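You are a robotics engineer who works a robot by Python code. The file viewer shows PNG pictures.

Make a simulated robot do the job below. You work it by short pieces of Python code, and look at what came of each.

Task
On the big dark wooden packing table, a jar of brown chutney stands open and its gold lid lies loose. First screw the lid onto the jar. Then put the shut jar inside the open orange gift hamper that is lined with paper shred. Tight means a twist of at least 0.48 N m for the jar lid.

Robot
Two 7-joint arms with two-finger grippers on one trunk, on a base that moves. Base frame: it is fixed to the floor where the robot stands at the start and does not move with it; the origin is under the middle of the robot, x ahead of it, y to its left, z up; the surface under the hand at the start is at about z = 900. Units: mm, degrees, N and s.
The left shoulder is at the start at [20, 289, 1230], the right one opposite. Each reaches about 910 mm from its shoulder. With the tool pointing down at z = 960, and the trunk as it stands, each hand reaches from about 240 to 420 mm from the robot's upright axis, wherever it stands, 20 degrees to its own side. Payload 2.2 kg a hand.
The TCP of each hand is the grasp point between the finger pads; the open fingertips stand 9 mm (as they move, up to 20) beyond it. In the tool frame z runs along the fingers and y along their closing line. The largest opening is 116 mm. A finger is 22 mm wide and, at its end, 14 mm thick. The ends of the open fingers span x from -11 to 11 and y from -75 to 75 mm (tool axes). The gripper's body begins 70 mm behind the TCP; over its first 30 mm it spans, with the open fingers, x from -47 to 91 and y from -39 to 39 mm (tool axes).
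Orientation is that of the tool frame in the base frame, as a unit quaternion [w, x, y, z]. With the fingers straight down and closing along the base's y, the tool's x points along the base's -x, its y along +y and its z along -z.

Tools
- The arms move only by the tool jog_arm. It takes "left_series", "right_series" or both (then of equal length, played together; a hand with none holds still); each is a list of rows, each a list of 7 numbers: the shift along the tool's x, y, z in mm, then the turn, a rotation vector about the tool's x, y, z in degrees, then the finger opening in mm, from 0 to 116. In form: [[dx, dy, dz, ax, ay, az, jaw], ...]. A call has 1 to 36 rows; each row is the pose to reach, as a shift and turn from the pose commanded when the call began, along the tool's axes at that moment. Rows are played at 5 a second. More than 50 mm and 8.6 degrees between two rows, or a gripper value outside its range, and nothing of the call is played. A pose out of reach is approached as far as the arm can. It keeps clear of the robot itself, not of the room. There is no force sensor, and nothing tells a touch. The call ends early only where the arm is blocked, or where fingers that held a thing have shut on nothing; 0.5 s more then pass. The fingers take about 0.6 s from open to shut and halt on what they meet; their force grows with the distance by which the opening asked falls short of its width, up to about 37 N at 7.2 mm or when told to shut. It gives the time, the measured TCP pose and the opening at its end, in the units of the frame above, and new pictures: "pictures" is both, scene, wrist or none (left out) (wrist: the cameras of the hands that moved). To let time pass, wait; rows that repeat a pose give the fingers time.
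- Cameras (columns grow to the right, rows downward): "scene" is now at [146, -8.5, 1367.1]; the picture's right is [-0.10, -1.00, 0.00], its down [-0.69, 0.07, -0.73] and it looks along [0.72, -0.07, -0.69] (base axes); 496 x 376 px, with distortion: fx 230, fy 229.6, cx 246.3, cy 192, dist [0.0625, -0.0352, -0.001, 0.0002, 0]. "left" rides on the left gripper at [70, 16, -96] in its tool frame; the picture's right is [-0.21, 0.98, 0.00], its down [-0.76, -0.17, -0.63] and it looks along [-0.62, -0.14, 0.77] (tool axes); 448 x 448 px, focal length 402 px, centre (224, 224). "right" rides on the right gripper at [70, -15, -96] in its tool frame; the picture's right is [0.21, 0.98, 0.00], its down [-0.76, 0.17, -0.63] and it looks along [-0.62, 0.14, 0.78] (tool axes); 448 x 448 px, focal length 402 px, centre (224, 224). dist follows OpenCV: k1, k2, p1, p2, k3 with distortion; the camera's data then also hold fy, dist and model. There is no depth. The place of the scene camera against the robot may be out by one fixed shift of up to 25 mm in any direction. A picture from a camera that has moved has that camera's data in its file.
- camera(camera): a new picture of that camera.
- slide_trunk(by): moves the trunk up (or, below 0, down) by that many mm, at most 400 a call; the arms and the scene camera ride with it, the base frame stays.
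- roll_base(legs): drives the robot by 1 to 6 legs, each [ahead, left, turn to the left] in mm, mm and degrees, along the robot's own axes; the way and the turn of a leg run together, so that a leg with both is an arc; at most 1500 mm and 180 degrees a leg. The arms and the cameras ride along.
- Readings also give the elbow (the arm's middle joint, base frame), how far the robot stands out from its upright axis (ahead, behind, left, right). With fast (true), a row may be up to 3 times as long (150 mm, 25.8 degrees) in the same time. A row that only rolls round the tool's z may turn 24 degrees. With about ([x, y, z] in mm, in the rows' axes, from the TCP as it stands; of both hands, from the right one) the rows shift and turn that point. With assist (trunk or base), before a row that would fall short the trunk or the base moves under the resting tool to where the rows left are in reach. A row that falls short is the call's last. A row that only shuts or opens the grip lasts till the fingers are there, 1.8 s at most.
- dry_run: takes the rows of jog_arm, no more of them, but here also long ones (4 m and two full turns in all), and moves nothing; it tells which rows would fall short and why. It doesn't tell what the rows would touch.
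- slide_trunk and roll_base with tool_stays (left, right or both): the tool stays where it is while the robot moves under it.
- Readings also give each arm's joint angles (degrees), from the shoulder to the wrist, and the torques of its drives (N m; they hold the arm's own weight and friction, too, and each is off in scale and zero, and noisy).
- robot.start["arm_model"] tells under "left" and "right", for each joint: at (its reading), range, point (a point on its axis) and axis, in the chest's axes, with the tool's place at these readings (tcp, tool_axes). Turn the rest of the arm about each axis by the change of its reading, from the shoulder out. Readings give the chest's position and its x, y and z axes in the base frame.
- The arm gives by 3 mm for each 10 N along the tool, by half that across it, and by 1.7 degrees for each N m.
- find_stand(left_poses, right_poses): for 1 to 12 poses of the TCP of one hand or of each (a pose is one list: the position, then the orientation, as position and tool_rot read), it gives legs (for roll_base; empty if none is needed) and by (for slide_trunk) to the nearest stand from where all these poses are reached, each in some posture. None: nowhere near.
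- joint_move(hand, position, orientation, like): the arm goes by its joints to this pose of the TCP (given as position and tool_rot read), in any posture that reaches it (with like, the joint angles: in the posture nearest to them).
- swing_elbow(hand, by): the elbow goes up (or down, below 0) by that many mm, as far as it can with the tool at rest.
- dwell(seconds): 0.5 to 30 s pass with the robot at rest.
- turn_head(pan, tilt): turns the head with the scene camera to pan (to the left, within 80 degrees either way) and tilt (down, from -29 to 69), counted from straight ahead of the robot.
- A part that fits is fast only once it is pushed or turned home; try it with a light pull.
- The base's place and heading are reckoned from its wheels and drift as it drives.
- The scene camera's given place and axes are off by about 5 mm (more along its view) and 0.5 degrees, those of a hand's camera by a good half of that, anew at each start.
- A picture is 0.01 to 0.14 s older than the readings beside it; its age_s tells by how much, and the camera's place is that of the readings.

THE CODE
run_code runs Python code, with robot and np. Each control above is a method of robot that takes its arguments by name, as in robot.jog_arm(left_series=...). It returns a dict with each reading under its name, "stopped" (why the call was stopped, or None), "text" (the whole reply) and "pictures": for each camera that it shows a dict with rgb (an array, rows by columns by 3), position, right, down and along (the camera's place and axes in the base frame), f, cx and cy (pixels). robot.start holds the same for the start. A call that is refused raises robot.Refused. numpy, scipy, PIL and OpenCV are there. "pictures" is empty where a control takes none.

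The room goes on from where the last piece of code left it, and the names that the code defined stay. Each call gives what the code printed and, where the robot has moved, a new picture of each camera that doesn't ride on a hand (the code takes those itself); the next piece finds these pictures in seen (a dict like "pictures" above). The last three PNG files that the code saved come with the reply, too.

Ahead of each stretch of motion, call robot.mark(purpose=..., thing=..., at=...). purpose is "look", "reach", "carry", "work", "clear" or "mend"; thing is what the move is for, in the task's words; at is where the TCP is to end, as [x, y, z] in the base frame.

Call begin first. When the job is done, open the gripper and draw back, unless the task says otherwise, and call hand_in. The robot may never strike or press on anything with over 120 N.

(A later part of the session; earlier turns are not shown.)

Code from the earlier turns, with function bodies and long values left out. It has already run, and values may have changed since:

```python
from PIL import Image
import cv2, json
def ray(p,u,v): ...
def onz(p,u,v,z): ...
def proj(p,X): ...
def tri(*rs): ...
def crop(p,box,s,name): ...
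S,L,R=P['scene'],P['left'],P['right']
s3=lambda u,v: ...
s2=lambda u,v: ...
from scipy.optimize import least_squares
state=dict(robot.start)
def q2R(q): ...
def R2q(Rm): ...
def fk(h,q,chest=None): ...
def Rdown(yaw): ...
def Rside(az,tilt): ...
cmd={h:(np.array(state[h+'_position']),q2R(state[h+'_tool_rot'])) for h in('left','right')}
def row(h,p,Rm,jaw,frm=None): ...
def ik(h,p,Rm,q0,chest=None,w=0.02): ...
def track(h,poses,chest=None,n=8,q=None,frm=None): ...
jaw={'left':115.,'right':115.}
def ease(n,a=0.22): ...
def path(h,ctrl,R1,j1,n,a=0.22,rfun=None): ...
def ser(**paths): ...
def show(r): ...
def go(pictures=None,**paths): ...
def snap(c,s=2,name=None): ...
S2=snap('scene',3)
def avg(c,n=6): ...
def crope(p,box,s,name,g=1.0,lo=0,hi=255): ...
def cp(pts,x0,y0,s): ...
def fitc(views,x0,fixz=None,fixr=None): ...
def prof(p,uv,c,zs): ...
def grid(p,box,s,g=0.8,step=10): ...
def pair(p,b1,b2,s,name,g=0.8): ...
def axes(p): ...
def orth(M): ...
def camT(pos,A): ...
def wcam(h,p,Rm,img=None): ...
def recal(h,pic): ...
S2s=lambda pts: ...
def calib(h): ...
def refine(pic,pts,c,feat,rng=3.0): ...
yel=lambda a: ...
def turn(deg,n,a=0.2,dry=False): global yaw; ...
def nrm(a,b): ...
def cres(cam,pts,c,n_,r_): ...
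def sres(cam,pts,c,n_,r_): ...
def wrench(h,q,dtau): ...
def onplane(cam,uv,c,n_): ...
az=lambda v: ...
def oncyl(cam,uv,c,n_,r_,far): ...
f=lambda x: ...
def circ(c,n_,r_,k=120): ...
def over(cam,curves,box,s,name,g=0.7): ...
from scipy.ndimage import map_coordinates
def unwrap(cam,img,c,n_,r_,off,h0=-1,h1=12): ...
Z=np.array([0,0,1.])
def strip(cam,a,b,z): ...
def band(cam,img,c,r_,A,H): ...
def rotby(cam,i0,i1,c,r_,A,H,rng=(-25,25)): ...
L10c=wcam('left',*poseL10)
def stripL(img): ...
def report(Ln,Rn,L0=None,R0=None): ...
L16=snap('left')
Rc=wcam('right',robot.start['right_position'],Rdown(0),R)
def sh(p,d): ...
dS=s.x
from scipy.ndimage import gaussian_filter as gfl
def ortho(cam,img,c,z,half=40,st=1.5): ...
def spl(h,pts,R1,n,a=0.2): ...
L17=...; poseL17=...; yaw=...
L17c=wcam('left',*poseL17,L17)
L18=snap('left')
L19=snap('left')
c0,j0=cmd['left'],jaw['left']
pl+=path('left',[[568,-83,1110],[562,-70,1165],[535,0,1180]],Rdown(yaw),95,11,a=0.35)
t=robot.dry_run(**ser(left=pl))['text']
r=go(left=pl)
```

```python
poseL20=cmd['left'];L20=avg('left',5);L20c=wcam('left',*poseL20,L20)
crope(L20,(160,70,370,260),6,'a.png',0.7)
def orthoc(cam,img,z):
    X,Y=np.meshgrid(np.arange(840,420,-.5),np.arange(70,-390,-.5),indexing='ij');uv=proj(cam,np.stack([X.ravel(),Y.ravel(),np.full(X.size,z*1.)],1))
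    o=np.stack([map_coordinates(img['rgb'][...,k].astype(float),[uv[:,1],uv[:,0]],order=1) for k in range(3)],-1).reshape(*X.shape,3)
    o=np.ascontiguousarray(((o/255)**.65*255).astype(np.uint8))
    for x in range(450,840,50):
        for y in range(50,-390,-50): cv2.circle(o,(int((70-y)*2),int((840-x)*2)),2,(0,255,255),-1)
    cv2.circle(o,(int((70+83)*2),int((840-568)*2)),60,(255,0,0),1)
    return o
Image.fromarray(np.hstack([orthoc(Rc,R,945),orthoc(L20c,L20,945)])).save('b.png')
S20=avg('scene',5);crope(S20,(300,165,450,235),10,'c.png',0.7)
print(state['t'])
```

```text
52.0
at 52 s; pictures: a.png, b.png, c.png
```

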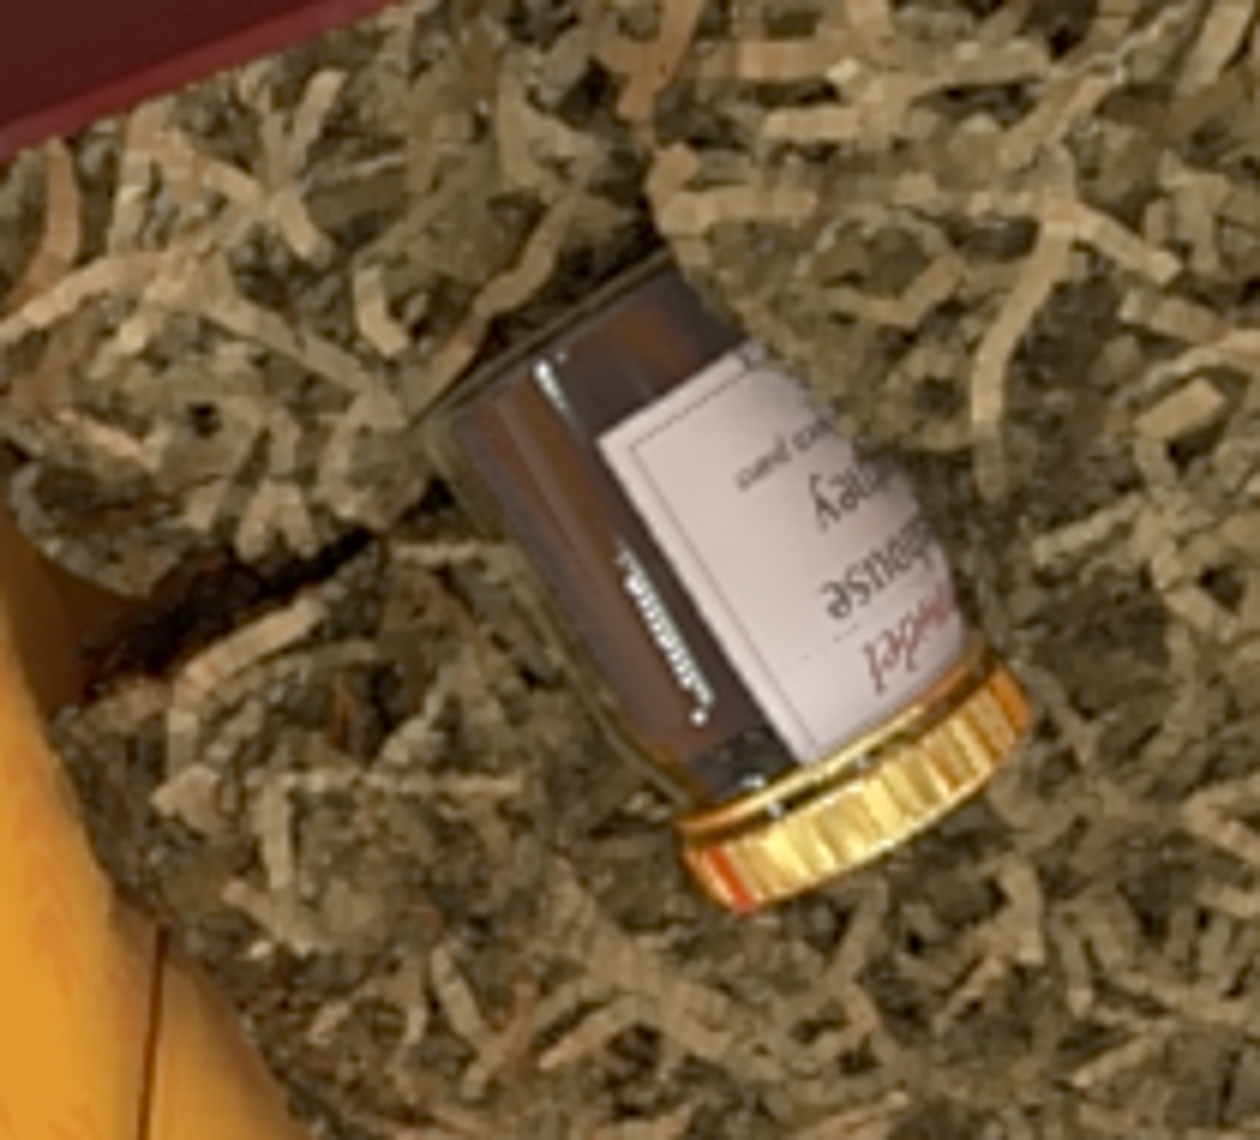

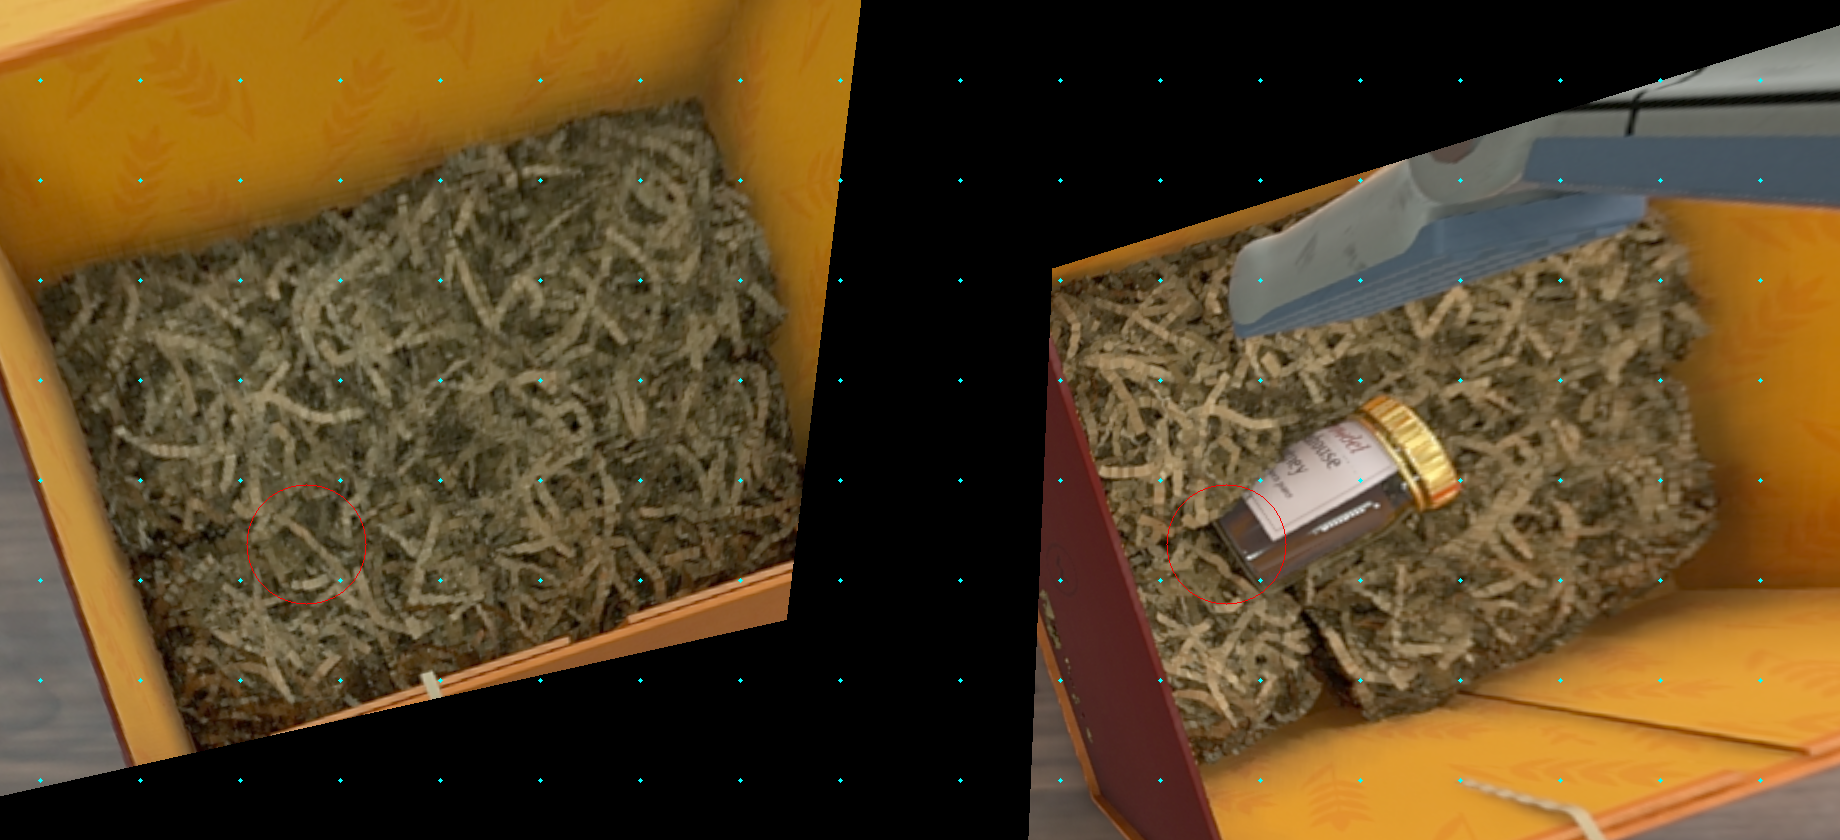

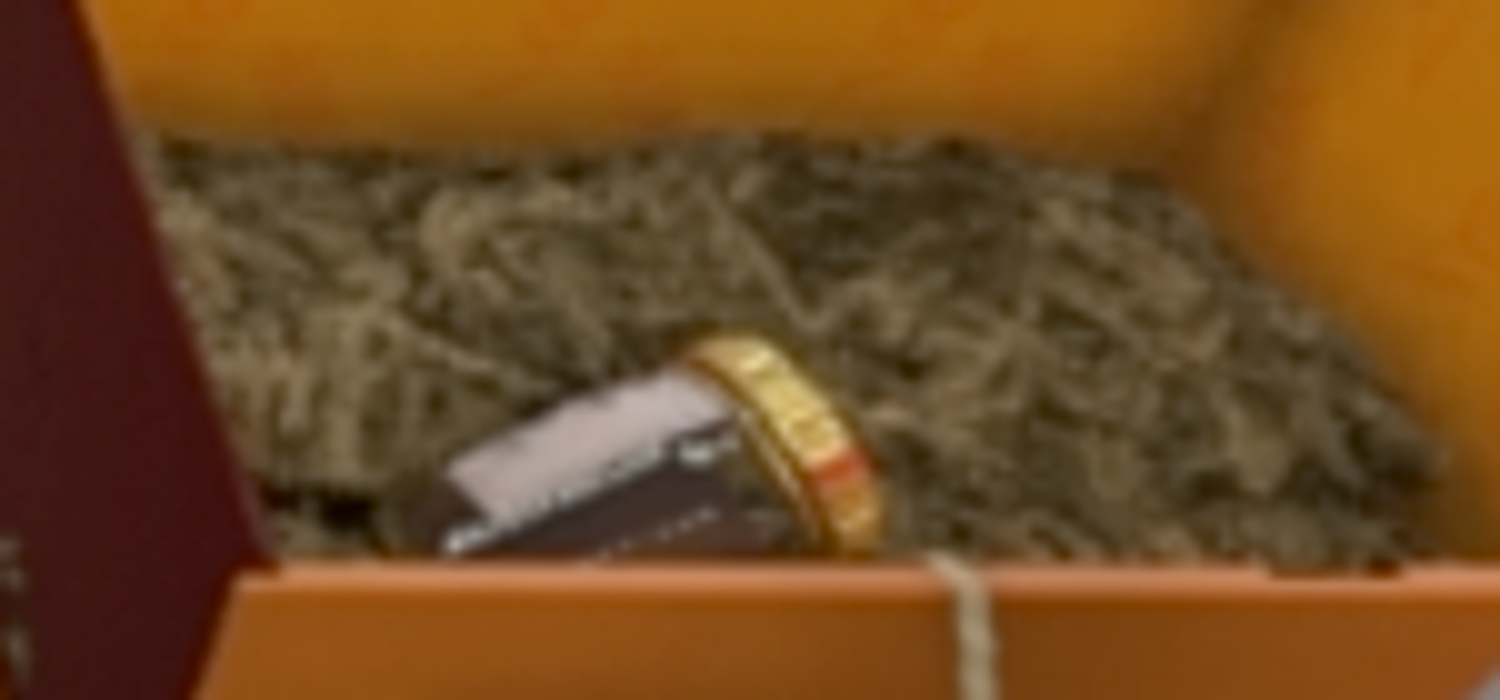

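```python
S20c=sh(S20,dS)
def dirv(a,e):a,e=np.radians([a,e]);return np.array([np.cos(a)*np.cos(e),np.sin(a)*np.cos(e),np.sin(e)])
def ires(cam,pts,c,n_,r_):
    uv=proj(cam,circ(c,n_,r_,720));return [np.min(np.linalg.norm(uv-np.array(p),axis=1)) for p in pts]
A_=lambda pts:cp(pts,160,70,6);C_=lambda pts:cp(pts,300,165,10)
def sil(cam,pts,c,n_,r_): return list(np.array(sres(cam,pts,c,n_,r_))*cam['f']/np.linalg.norm(c-cam['position']))
def fj(x):
    c=x[:3];n_=dirv(*x[3:])
    return ires(L20c,A_([(735,912),(800,893),(870,857),(950,803),(1010,752),(1032,712)]),c-1*n_,n_,28.6)+ires(L20c,A_([(408,425),(470,368),(560,308),(655,255)]),c-90*n_,n_,28.6)\
      +ires(L20c,A_([(685,850),(780,822),(860,775),(940,718),(1003,660)]),c-10.5*n_,n_,28.6)+sil(L20c,A_([(450,515),(530,640),(600,738),(955,560)]),c,n_,29.7)\
      +ires(S20c,C_([(745,337),(790,362),(840,420),(878,490)]),c-1*n_,n_,28.6)+sil(S20c,C_([(460,450),(600,385)]),c,n_,29.7)
s=least_squares(fj,[605,-165,980,-63,18]);print(s.x,np.sqrt(np.mean(s.fun**2)));jtop=s.x[:3];jn=dirv(*s.x[3:]);print('base',jtop-90*jn)
over(L20c,[(circ(jtop-k*jn,jn,rr),(255,0,0)) for k,rr in((0,28.6),(10.5,28.6),(30,29.7),(90,29))],(160,70,370,260),5,'a.png')
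def oimg(cam,img,z,xs,ys):
    X,Y=np.meshgrid(xs,ys,indexing='ij');uv=proj(cam,np.stack([X.ravel(),Y.ravel(),np.full(X.size,z*1.)],1))
    o=map_coordinates(np.log(img['rgb'].astype(float).mean(2)+8),[uv[:,1],uv[:,0]],order=1).reshape(X.shape);return gfl(o,1.0)-gfl(o,6)
xs=np.arange(820,430,-1.);ys=np.arange(60,-380,-1.);zs=np.arange(900,985,2.)
def sweep(c1,i1,c2,i2):
    sc=[]
    for z in zs:
        a=oimg(c1,i1,z,xs,ys);b=oimg(c2,i2,z,xs,ys);sc.append(gfl(a*b,8)/np.sqrt(gfl(a*a,8)*gfl(b*b,8)+1e-9))
    sc=np.array(sc);return zs[sc.argmax(0)],sc.max(0)
H,Q=sweep(Rc,R,L20c,L20);H2,Q2=sweep(Rc,R,L17c,L17)
def colr(H,Q):
    o=cv2.applyColorMap(np.clip((H-910)/60*255,0,255).astype(np.uint8),cv2.COLORMAP_JET)[...,::-1]*(Q>0.35)[...,None];o=cv2.resize(o.astype(np.uint8),None,fx=2,fy=2,interpolation=0)
    for x in range(450,820,50):
        for y in range(50,-380,-50): cv2.putText(o,'.%d'%H[820-x,60-y],(int((60-y)*2),int((820-x)*2)),0,.4,(255,255,255))
    return o
Image.fromarray(np.hstack([colr(H,Q),colr(H2,Q2)])).save('b.png')
```

```text
[ 611.6 -156.6  978.6  -49.6   41.7] 1.4012503161285499
base [ 568.1 -105.4  918.7]
at 52 s; pictures: a.png, b.png
```

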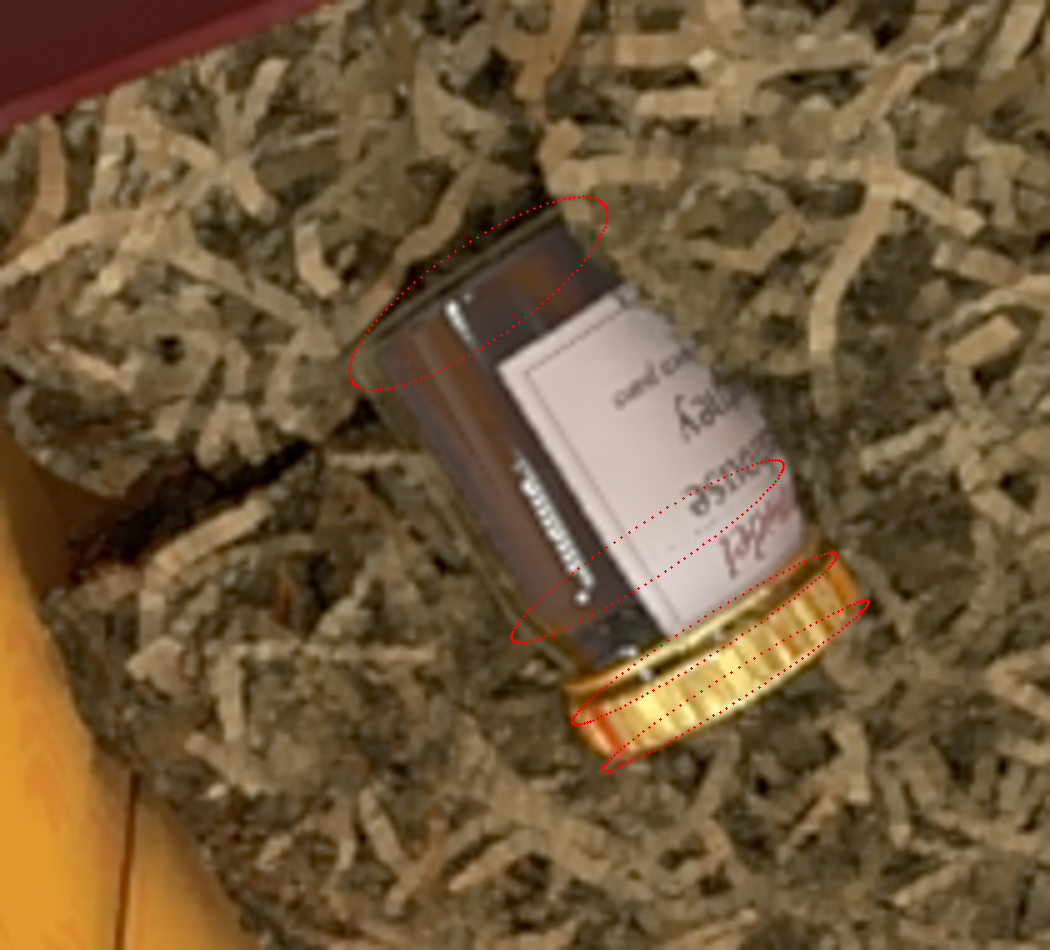

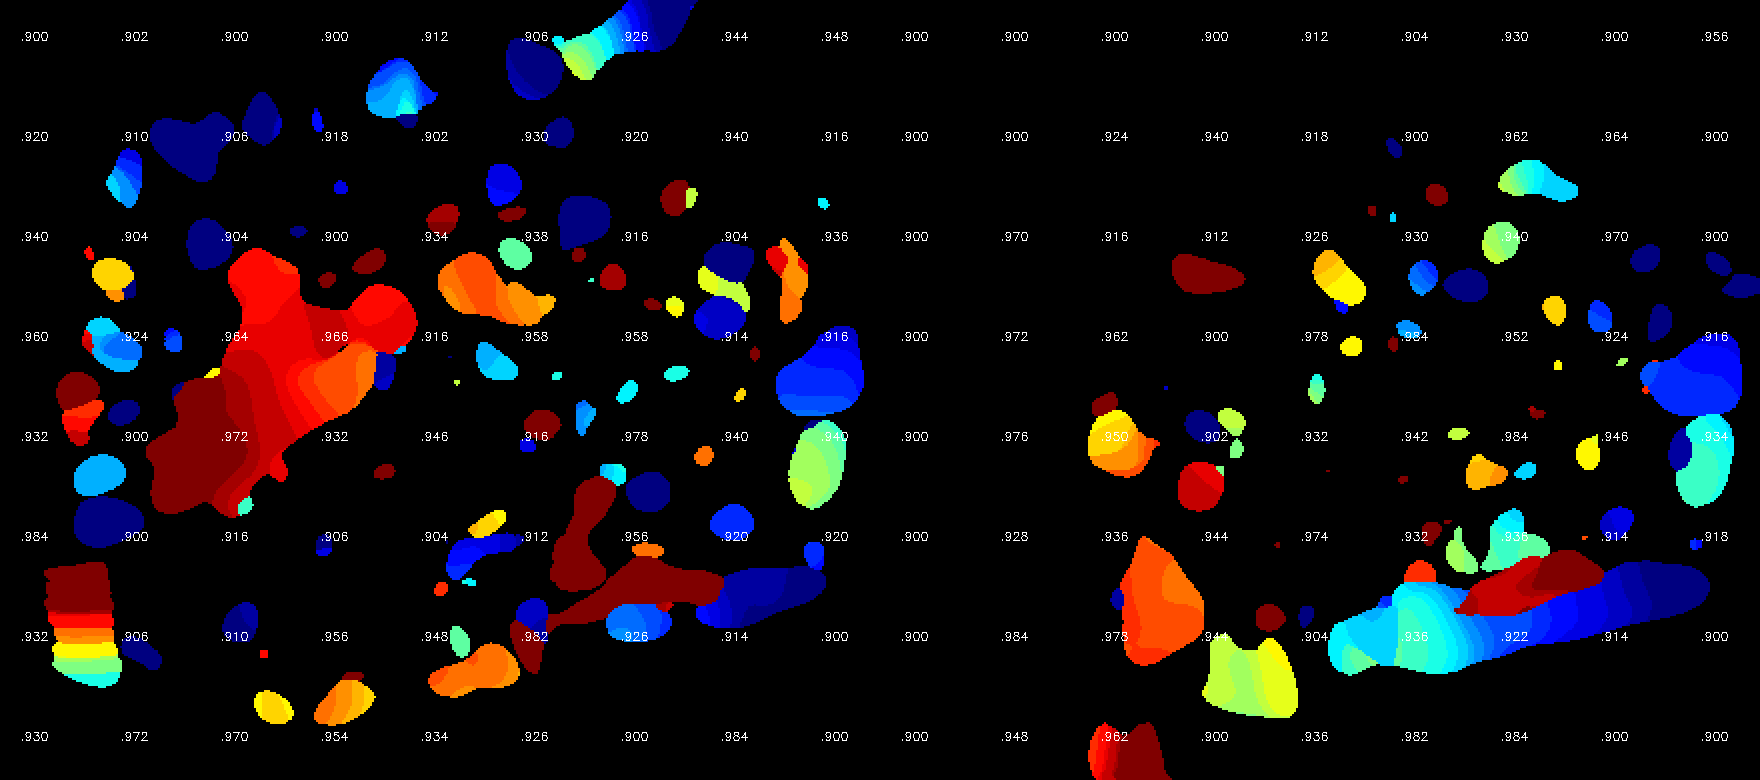

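```python
def ires(cam,pts,c,n_,r_):
    X=circ(c,n_,r_,1440);v=cam['position']-X;v/=np.linalg.norm(v,axis=1)[:,None]
    uv=proj(cam,X[((X-c)*v).sum(1)>-0.15*r_]);return [np.min(np.linalg.norm(uv-np.array(p),axis=1)) for p in pts]
res=[least_squares(fj,[605,-160,z,-58,e],diff_step=1e-4) for e in (5,15,25,35) for z in (965,980)]
for s in res:print(s.x,round(float(np.sqrt(np.mean(s.fun**2))),2))
s=min(res,key=lambda s:s.cost);jtop=s.x[:3];jn=dirv(*s.x[3:]);print('base',jtop-90*jn,s.fun)
over(L20c,[(circ(jtop-k*jn,jn,rr),(255,0,0)) for k,rr in((1,28.6),(10.5,28.6),(30,29.7),(90,29))],(160,70,370,260),5,'a.png')
L19c=wcam('left',[568,-83,1026.8],Rdown(-80),L19)
H,Q=sweep(L17c,L17,L20c,L20);H2,Q2=sweep(L17c,L17,L19c,L19)
Image.fromarray(np.hstack([colr(H,Q),colr(H2,Q2)])).save('b.png')
Image.fromarray(np.vstack([np.hstack([orthoc(c,c,948)[250:,100:750] for c in (Rc,L17c)]),np.hstack([orthoc(c,c,948)[250:,100:750] for c in (L19c,L20c)])])).save('c.png')
```

```text
[ 612.4 -159.9  969.8  -54.3   25.7] 1.28
[ 612.4 -159.9  969.7  -54.3   25.7] 1.28
[ 612.4 -159.9  969.7  -54.3   25.7] 1.28
[ 612.4 -159.9  969.7  -54.3   25.7] 1.28
[ 612.4 -159.9  969.7  -54.4   25.5] 1.28
[ 612.4 -159.8  969.7  -54.3   25.6] 1.28
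[ 612.4 -159.9  969.8  -54.3   25.7] 1.28
[ 612.4 -159.9  969.7  -54.3   25.7] 1.28
base [565.  -93.9 930.8] [ 1.   1.4  1.6  1.3  1.1  0.1  0.3  1.4  0.9  0.6  0.1  0.3  0.3  0.4  0.7  0.4  0.8  0.1  0.9  3.2  2.5  2.4  1.7 -0.4 -1.2]
at 52 s; pictures: a.png, b.png, c.png
```

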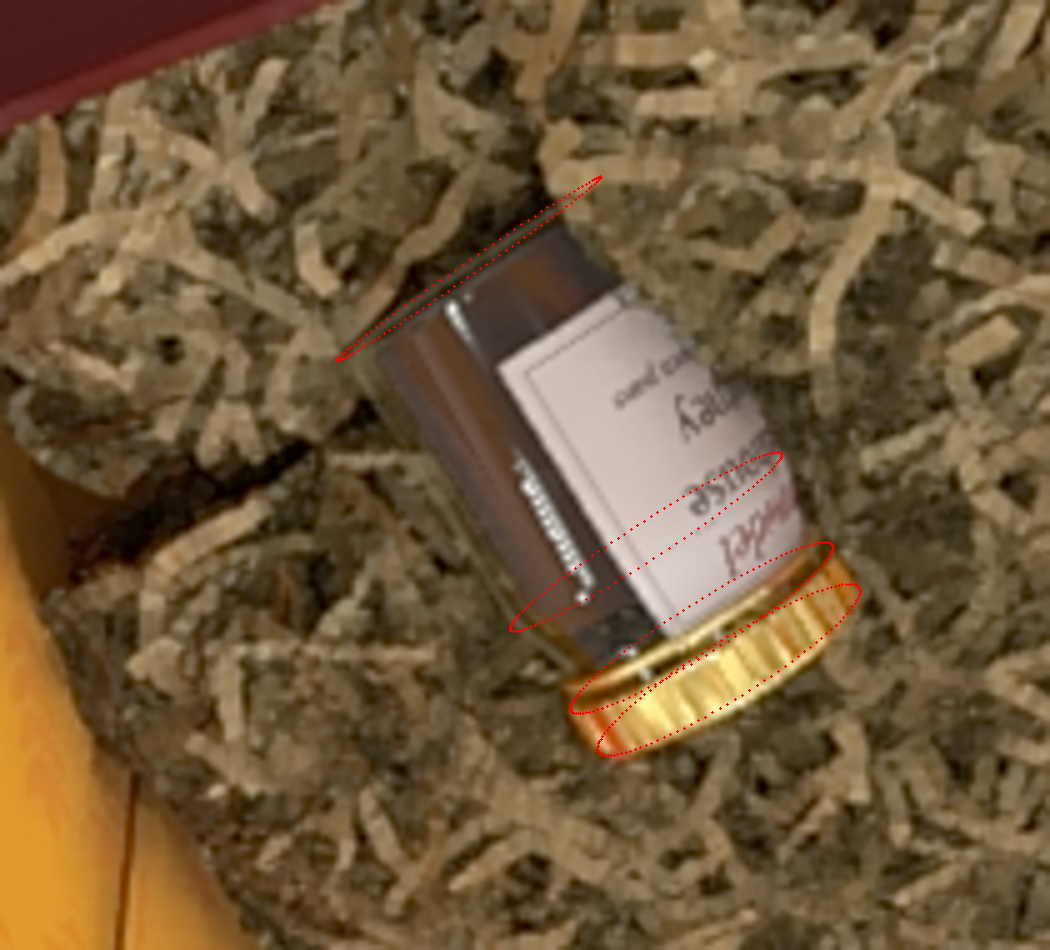

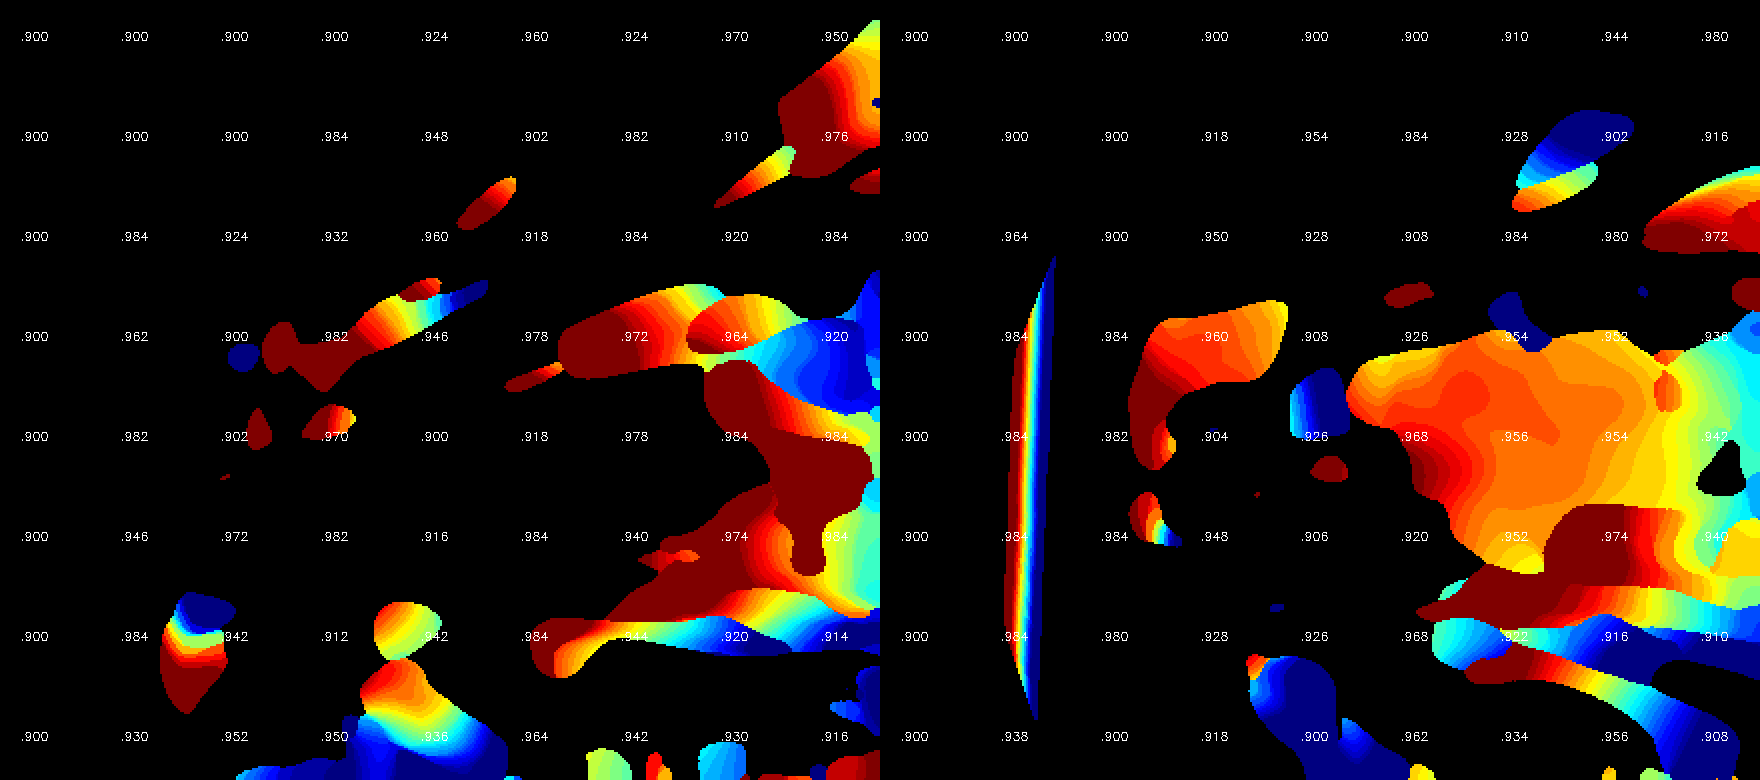

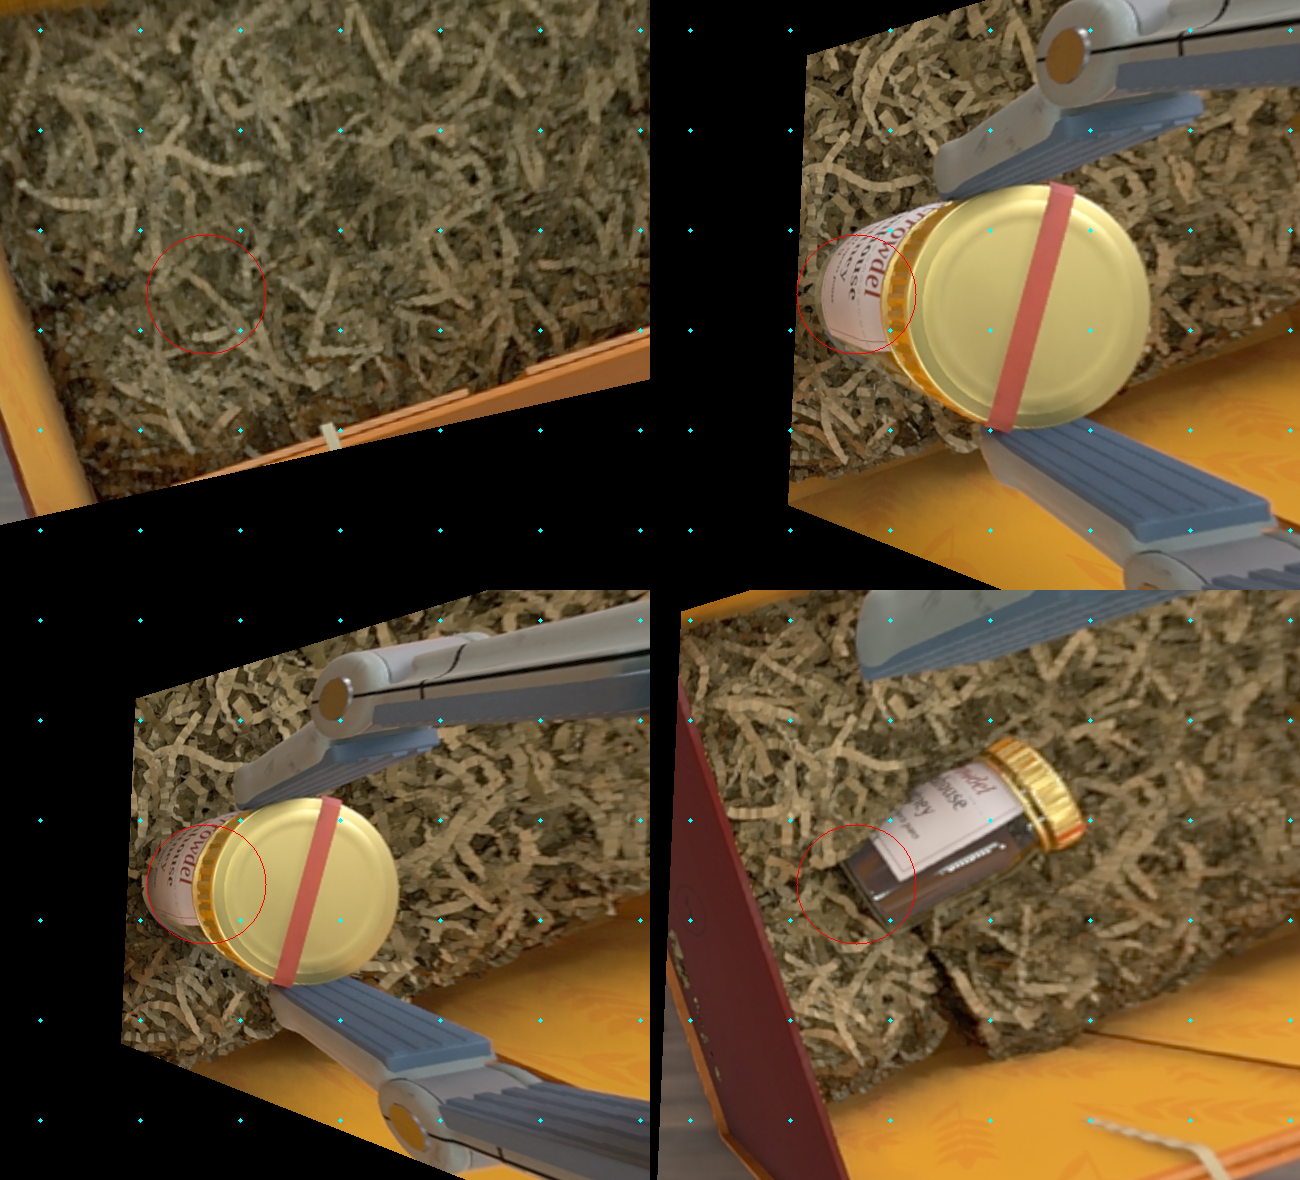

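```python
def ang(cam,uv,c,n_,r_):
    o,d=ray(cam,*uv); oo=o-c; oo2=oo-(oo@n_)*n_; d2=d-(d@n_)*n_
    t=np.roots([d2@d2,2*oo2@d2,oo2@oo2-r_**2]).real.min(); v=oo2+t*d2; return v/np.linalg.norm(v)
sep=lambda a,b:round(float(np.degrees(np.arccos(a@b))),1)
sa,sc_=stripL(L16);c16=np.r_[sc_,990.5]
print('strip to label edge, when tightened',sep(-dirv(sa,0),ang(L10c,s2(330,160),c16,Z,29.8)))
print('now',sep(ang(L20c,A_([(728,880)])[0],jtop,jn,29.2),ang(L20c,A_([(700,600)])[0],jtop,jn,29.8)))
Sn=snap('scene',2);Ln=snap('left')
print('still?',np.abs(gfl(Ln['rgb'].astype(float).mean(2)-L20['rgb'].astype(float).mean(2),2)).max())
Image.fromarray(((S2['rgb'].astype(float)+Sn['rgb'])/2).astype(np.uint8)).resize((1240,940),Image.LANCZOS).save('a.png')
```

```text
strip to label edge, when tightened 49.8
now 47.5
still? 1.365960425954693
at 52 s; pictures: scene.png, left.png, a.png
```

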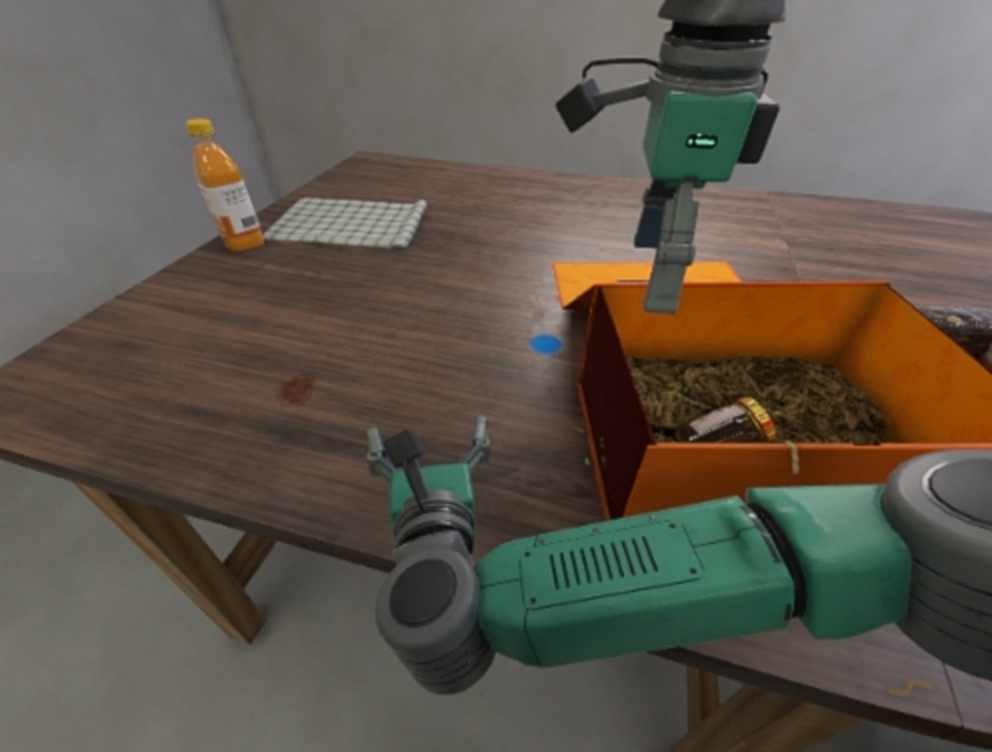

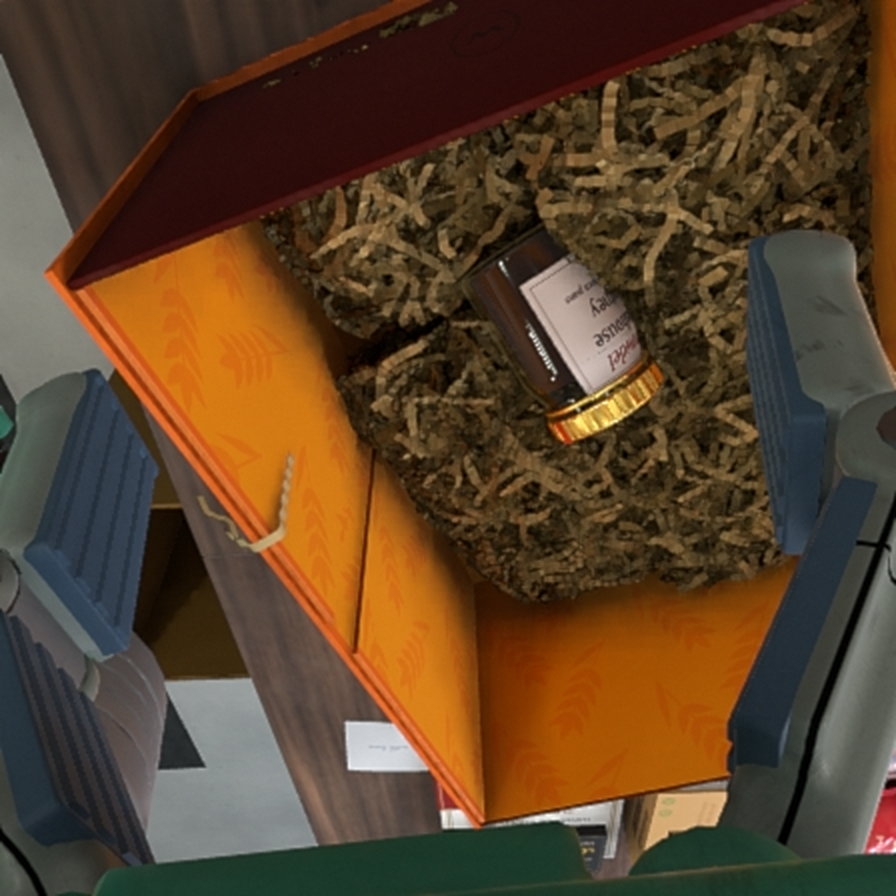

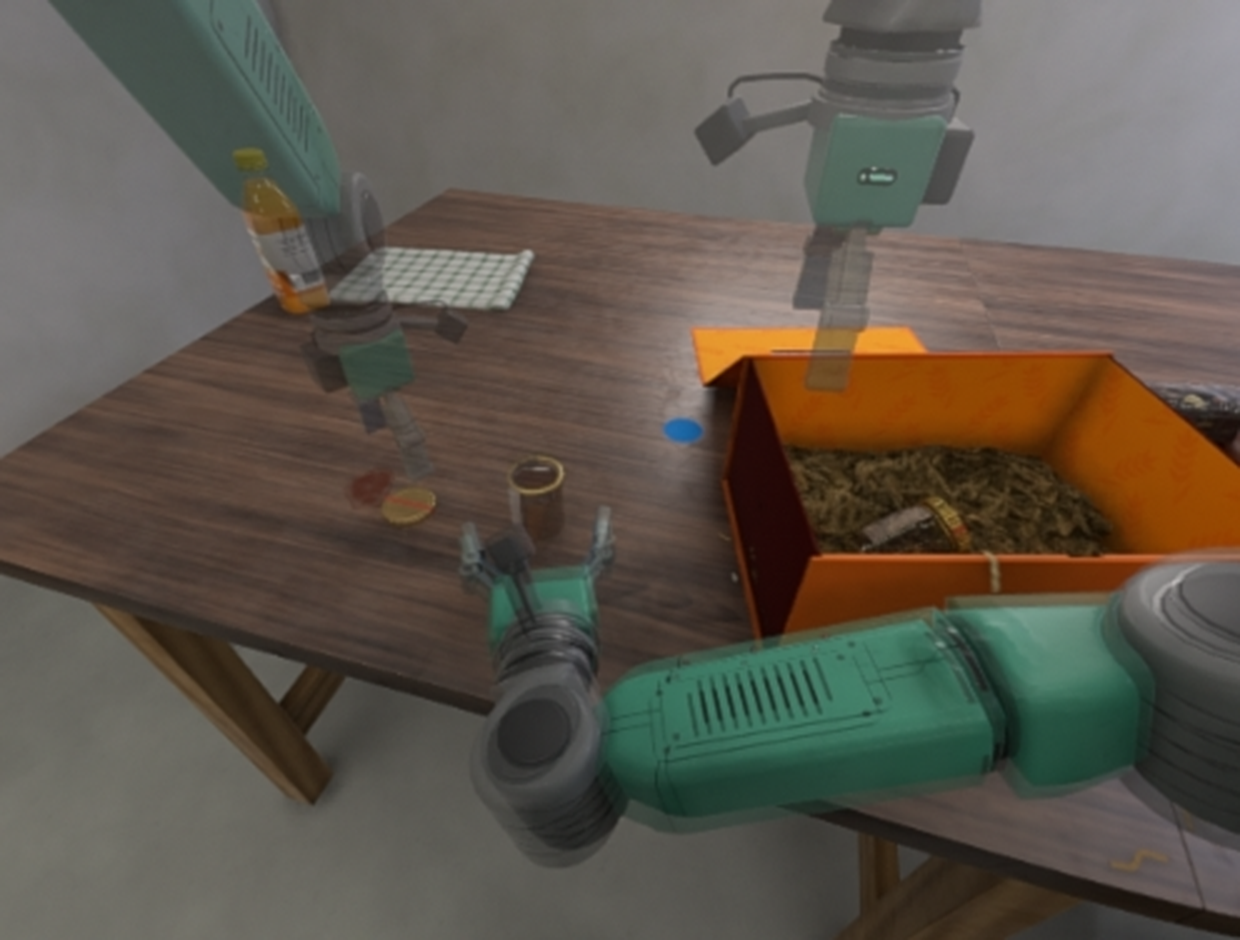

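Request:
hand_in()

```text
Handed in.
```

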